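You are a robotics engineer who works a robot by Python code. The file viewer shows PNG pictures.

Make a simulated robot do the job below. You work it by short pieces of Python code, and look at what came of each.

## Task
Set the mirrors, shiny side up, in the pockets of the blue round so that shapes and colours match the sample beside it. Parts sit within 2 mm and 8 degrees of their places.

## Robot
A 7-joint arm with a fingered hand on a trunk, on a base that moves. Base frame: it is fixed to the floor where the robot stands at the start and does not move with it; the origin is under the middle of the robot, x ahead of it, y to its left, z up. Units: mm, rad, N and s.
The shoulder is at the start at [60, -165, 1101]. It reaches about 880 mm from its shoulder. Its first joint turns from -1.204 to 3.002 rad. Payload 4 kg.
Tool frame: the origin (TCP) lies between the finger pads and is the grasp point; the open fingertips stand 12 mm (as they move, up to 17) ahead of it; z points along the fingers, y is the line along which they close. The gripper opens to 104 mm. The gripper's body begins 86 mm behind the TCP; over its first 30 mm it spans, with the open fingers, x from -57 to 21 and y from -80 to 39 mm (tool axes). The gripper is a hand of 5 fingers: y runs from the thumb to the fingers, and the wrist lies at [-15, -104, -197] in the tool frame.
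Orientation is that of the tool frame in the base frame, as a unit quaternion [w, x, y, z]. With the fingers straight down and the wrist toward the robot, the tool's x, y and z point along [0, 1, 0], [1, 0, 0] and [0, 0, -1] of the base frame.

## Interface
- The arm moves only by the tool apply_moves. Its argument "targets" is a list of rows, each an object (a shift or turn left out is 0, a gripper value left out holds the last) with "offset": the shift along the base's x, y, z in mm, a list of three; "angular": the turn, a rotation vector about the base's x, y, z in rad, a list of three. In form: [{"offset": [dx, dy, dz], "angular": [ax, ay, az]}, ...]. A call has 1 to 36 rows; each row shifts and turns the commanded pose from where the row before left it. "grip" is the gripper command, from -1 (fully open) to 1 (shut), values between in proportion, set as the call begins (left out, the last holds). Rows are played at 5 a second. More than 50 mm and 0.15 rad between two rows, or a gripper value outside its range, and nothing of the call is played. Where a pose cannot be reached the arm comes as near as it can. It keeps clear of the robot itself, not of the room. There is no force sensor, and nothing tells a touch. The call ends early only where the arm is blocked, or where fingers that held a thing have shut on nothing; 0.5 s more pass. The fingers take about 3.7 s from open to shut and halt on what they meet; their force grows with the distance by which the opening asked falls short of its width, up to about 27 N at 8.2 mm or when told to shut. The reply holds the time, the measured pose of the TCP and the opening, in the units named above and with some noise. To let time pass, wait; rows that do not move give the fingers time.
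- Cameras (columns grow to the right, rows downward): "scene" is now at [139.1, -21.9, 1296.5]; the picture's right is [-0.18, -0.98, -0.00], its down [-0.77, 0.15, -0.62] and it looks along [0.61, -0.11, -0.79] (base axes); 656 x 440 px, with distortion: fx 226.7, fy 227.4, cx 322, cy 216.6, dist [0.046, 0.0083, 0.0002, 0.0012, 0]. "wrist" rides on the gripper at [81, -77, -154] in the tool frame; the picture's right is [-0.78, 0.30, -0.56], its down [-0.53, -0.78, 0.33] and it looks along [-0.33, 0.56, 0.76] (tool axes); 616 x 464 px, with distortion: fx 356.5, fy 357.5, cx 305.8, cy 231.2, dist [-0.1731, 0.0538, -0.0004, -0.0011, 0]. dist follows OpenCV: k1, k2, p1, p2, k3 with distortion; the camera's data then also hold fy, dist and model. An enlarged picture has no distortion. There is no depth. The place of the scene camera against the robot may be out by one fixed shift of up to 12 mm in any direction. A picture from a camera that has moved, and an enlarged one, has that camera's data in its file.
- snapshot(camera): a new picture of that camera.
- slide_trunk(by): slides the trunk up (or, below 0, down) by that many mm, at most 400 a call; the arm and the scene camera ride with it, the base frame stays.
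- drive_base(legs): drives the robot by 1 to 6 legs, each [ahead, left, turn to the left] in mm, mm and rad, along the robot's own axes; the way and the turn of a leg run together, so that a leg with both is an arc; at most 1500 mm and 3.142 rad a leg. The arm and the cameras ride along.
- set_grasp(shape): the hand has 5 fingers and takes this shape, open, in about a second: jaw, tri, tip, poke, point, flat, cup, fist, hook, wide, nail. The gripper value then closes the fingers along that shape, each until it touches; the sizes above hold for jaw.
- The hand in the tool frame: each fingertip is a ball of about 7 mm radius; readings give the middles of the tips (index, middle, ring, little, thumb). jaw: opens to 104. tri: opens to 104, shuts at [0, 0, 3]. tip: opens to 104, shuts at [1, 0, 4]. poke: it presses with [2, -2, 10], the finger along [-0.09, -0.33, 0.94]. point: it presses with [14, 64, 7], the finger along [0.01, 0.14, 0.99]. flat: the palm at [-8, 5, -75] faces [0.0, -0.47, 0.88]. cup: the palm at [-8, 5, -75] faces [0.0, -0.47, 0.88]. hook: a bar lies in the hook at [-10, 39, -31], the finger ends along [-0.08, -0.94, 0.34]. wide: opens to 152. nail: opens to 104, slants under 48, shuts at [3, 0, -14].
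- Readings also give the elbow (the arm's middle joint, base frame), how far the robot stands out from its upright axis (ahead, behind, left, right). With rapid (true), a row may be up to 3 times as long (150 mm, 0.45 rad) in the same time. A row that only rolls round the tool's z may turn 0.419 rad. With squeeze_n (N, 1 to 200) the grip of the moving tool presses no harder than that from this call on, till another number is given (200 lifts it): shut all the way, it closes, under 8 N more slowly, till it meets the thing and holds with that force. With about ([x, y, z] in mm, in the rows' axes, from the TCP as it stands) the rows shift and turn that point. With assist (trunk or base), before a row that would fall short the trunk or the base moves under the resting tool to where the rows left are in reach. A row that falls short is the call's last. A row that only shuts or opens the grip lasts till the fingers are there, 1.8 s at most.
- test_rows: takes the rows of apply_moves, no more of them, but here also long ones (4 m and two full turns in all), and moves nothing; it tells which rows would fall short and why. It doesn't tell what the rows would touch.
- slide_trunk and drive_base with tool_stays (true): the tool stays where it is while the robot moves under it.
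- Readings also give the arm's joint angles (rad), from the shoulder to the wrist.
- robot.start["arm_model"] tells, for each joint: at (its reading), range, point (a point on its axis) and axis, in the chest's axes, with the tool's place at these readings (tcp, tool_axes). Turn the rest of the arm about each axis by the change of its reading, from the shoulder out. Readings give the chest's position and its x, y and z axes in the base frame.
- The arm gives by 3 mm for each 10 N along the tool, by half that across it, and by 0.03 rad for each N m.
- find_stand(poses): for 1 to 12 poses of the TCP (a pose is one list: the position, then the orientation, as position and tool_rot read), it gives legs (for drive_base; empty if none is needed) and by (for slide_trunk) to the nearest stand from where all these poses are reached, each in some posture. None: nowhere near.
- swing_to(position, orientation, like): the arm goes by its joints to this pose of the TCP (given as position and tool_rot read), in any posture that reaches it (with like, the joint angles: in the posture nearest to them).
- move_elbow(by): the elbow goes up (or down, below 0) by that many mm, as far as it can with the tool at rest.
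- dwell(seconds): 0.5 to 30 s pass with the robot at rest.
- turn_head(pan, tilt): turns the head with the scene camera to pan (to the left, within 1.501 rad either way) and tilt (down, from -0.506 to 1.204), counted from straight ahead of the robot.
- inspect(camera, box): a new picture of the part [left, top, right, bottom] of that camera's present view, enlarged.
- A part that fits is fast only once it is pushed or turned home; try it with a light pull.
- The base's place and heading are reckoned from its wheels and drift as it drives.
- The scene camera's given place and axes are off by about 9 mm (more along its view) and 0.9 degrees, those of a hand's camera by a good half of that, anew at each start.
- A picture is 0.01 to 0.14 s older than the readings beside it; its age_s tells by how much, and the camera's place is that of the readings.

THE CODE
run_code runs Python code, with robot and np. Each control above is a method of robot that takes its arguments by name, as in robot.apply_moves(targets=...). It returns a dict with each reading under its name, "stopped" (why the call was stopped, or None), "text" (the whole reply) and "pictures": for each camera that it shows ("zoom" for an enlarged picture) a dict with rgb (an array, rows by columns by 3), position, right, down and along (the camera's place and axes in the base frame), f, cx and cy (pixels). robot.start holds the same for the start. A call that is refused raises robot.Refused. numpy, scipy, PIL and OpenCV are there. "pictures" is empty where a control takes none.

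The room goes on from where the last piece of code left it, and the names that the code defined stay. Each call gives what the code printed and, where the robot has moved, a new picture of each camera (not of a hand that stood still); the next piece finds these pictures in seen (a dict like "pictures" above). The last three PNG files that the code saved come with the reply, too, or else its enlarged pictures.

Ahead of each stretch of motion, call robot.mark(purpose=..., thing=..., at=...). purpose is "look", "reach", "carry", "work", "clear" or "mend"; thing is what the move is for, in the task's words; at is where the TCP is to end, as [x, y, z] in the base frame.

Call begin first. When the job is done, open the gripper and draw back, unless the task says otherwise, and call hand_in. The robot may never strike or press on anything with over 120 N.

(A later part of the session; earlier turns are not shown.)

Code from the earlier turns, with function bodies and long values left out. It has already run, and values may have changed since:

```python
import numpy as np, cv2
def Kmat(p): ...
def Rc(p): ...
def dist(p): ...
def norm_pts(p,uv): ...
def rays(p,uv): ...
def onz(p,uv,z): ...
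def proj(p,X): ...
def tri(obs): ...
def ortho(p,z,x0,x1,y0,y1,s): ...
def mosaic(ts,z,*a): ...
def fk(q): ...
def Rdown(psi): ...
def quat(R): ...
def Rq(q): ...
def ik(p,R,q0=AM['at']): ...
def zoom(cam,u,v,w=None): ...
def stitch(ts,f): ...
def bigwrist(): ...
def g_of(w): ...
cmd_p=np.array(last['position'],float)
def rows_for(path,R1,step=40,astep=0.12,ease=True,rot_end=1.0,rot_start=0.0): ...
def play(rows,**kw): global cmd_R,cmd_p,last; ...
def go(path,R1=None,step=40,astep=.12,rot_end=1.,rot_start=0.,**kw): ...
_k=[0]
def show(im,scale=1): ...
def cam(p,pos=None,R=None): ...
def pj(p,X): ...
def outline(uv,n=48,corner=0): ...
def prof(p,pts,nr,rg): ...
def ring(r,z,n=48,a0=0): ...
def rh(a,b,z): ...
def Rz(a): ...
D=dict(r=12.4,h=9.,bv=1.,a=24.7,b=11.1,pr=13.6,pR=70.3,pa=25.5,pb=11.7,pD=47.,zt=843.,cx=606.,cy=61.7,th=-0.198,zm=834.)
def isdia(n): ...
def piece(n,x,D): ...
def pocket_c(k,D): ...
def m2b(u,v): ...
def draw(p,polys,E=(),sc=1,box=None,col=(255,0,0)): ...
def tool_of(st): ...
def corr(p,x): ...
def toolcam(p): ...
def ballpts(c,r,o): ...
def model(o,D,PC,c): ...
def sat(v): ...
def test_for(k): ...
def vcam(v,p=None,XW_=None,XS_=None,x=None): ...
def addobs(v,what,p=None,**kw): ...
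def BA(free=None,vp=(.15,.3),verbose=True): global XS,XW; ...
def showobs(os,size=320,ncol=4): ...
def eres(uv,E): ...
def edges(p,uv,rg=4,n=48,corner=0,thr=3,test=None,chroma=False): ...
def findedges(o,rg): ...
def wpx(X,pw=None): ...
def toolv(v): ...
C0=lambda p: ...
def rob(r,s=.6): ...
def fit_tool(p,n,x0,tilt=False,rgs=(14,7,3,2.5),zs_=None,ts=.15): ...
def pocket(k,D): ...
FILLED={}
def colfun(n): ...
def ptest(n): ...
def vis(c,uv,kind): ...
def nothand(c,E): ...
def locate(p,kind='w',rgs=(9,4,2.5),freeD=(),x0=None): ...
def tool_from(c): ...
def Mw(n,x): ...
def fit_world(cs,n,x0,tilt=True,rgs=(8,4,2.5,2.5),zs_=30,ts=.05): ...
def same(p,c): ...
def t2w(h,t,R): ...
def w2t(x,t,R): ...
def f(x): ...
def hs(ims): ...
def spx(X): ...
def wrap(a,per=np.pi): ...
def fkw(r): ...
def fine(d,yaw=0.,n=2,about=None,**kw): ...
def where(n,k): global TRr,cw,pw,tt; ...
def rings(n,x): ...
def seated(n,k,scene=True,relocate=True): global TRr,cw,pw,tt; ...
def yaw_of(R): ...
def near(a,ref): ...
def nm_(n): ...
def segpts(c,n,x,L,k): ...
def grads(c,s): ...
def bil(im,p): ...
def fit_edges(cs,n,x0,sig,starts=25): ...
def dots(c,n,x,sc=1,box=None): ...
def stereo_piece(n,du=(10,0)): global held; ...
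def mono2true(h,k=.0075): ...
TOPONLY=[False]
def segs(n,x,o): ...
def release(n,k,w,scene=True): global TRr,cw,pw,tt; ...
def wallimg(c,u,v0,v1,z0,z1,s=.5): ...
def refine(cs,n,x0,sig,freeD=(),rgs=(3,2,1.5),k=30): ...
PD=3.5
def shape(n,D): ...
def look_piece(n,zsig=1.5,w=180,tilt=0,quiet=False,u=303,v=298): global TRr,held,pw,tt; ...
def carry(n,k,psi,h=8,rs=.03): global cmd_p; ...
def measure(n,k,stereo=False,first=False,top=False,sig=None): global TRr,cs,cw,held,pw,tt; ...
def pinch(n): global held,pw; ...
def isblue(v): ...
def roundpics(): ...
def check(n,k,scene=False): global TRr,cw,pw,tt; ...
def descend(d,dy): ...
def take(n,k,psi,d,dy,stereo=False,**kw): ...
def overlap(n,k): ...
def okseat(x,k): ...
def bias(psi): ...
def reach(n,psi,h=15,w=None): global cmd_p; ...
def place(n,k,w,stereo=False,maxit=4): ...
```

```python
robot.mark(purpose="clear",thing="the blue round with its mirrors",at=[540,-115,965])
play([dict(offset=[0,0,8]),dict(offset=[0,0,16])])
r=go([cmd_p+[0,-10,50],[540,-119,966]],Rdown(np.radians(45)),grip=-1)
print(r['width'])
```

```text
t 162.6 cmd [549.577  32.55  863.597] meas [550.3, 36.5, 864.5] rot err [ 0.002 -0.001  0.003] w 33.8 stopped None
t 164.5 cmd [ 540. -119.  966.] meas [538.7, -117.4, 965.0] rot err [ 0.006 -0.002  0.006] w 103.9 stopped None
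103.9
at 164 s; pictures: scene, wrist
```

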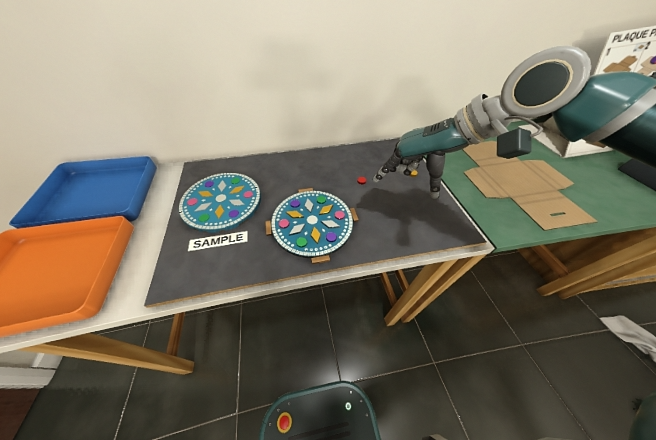

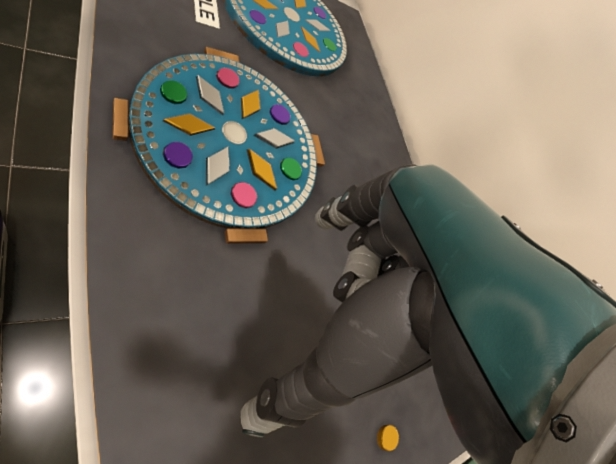

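```python
pw=zoom('wrist',220,150,240);cw=locate(stitch(roundpics()+[pw],1000.))
TF=[zoom('scene',u,v) for v in (185,235) for u in (215,305,390)];cs=locate(stitch(TF,1360.),'s',rgs=(5,2.5))
TOPONLY[0]=True
for k in range(12):
    n=FILLED[k];pc,pa=pocket_c(k,D);sig=[.8,.8,1,.02*isdia(n),.05,.05]
    x=refine([cw,cs],n,fit_edges([cw,cs],n,np.r_[pc-[0,0,PD],pa,0,0],sig,starts=12),sig)
    print('==',k,n,(x[:3]-pc).round(2),'yaw',np.degrees(wrap(x[3]-pa)).round(1),'tilt',np.degrees(np.linalg.norm(x[4:])).round(1))
TOPONLY[0]=False
show(ortho(cs,847,490,900,-310,390,2)[0])
```

```text
locate w [-0.58 -0.25  0.35 -0.28 -0.5   0.89] 532 0.29
 locate s [-0.09 -0.13  0.24 -0.34  0.03  0.1 ] 537 0.34
 fit score 3.918 u [ 0.19  0.75 -0.23 -0.14  0.36  0.02]
 refine [(185, 0.21), (211, 0.13)] {}
== 0 S1 [ 0.15  0.66 -3.63] yaw 0.1 tilt 0.5
 fit score 2.97 u [-0.76 -0.09 -0.17  0.18  0.39]
 refine [(140, 0.14), (154, 0.13)] {}
== 1 g2 [-0.41 -0.16 -3.62] yaw 0.0 tilt 0.1
 fit score 3.94 u [ 0.57  0.29  0.28  0.1   0.18 -0.2 ]
 refine [(233, 0.14), (229, 0.16)] {}
== 2 G2 [ 0.45  0.27 -3.28] yaw 0.4 tilt 0.8
 fit score 3.75 u [-0.55 -0.45 -0.    0.01 -0.2 ]
 refine [(170, 0.16), (171, 0.12)] {}
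== 3 pk [-0.52 -0.34 -3.49] yaw 0.0 tilt 0.2
 fit score 4.047 u [ 0.62 -0.54 -0.22  0.01 -0.03 -0.14]
 refine [(180, 0.2), (240, 0.17)] {}
== 4 S2 [ 0.57 -0.51 -3.87] yaw -0.4 tilt 0.6
 fit score 3.122 u [ 0.49 -0.   -0.06  0.15  0.13]
 refine [(173, 0.21), (174, 0.21)] {}
== 5 pu2 [ 0.47  0.   -3.57] yaw -0.0 tilt 0.3
 fit score 3.991 u [-0.62 -0.26 -0.02 -0.62  0.06  0.06]
 refine [(237, 0.21), (215, 0.24)] {}
== 6 G3 [-0.37 -0.17 -3.48] yaw -0.6 tilt 0.6
 fit score 3.255 u [-0.18  0.28  0.03 -0.13  0.33]
 refine [(143, 0.15), (167, 0.18)] {}
== 7 g1 [-0.04  0.31 -3.48] yaw 0.0 tilt 0.6
 fit score 3.941 u [ 0.31 -0.57  0.37  0.58  0.37  0.13]
 refine [(210, 0.27), (225, 0.2)] {}
== 8 S3 [ 0.36 -0.33 -3.33] yaw 0.4 tilt 1.0
 fit score 3.573 u [ 0.3   0.03  0.14  0.22 -0.14]
 refine [(152, 0.2), (170, 0.19)] {}
== 9 pk1 [ 0.24  0.04 -3.38] yaw -0.0 tilt 0.6
 fit score 3.906 u [ 0.32  0.01 -0.23  1.11  0.17 -0.17]
 refine [(197, 0.22), (239, 0.13)] {}
== 10 G1 [ 0.15  0.07 -3.59] yaw 1.3 tilt 0.7
 fit score 3.063 u [-0.32  0.12 -0.24  0.   -0.1 ]
 refine [(137, 0.14), (156, 0.13)] {}
== 11 pu1 [-0.43  0.12 -3.54] yaw -0.0 tilt 0.2
at 164 s; pictures: v086.png
```

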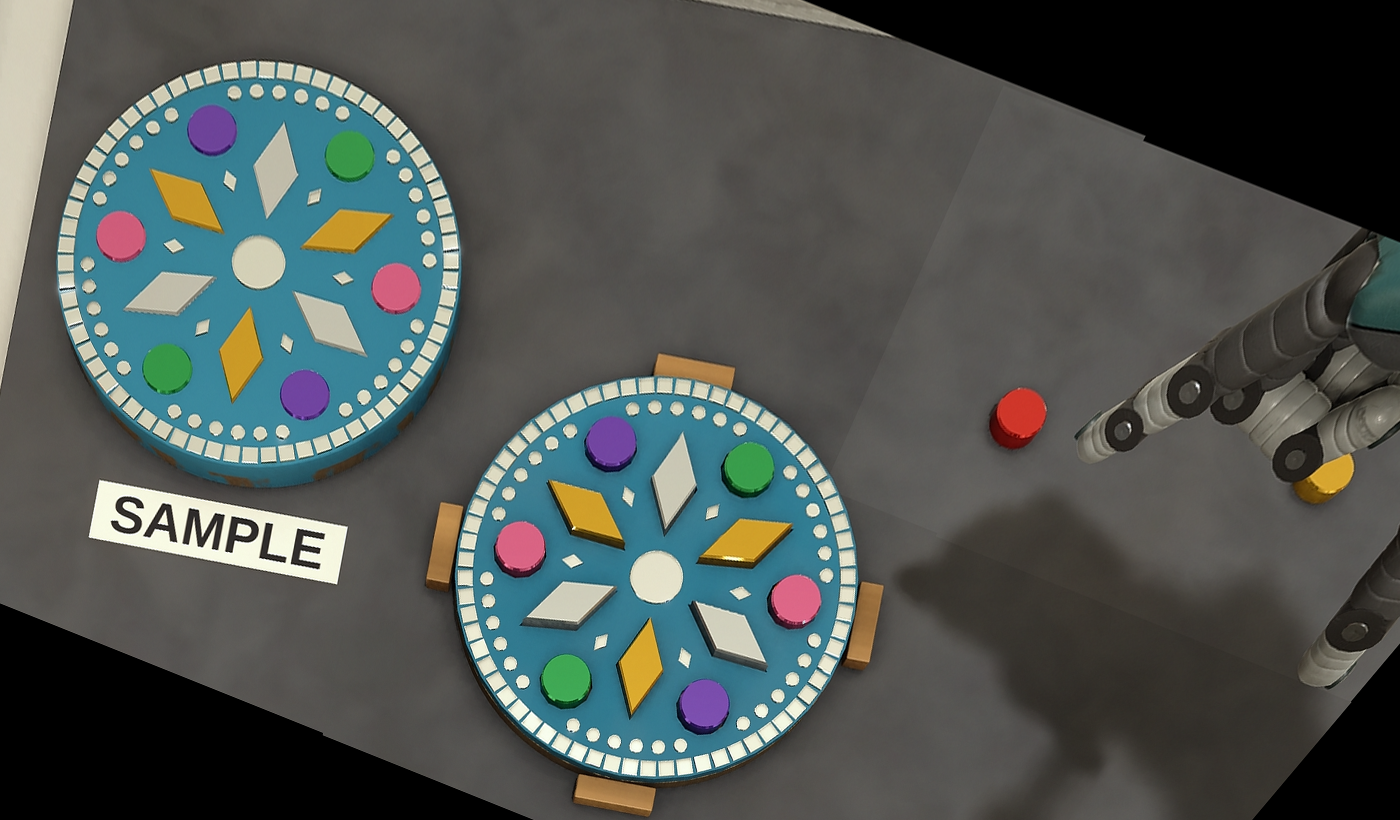

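Request:
hand_in()

```text
Handed in.
```

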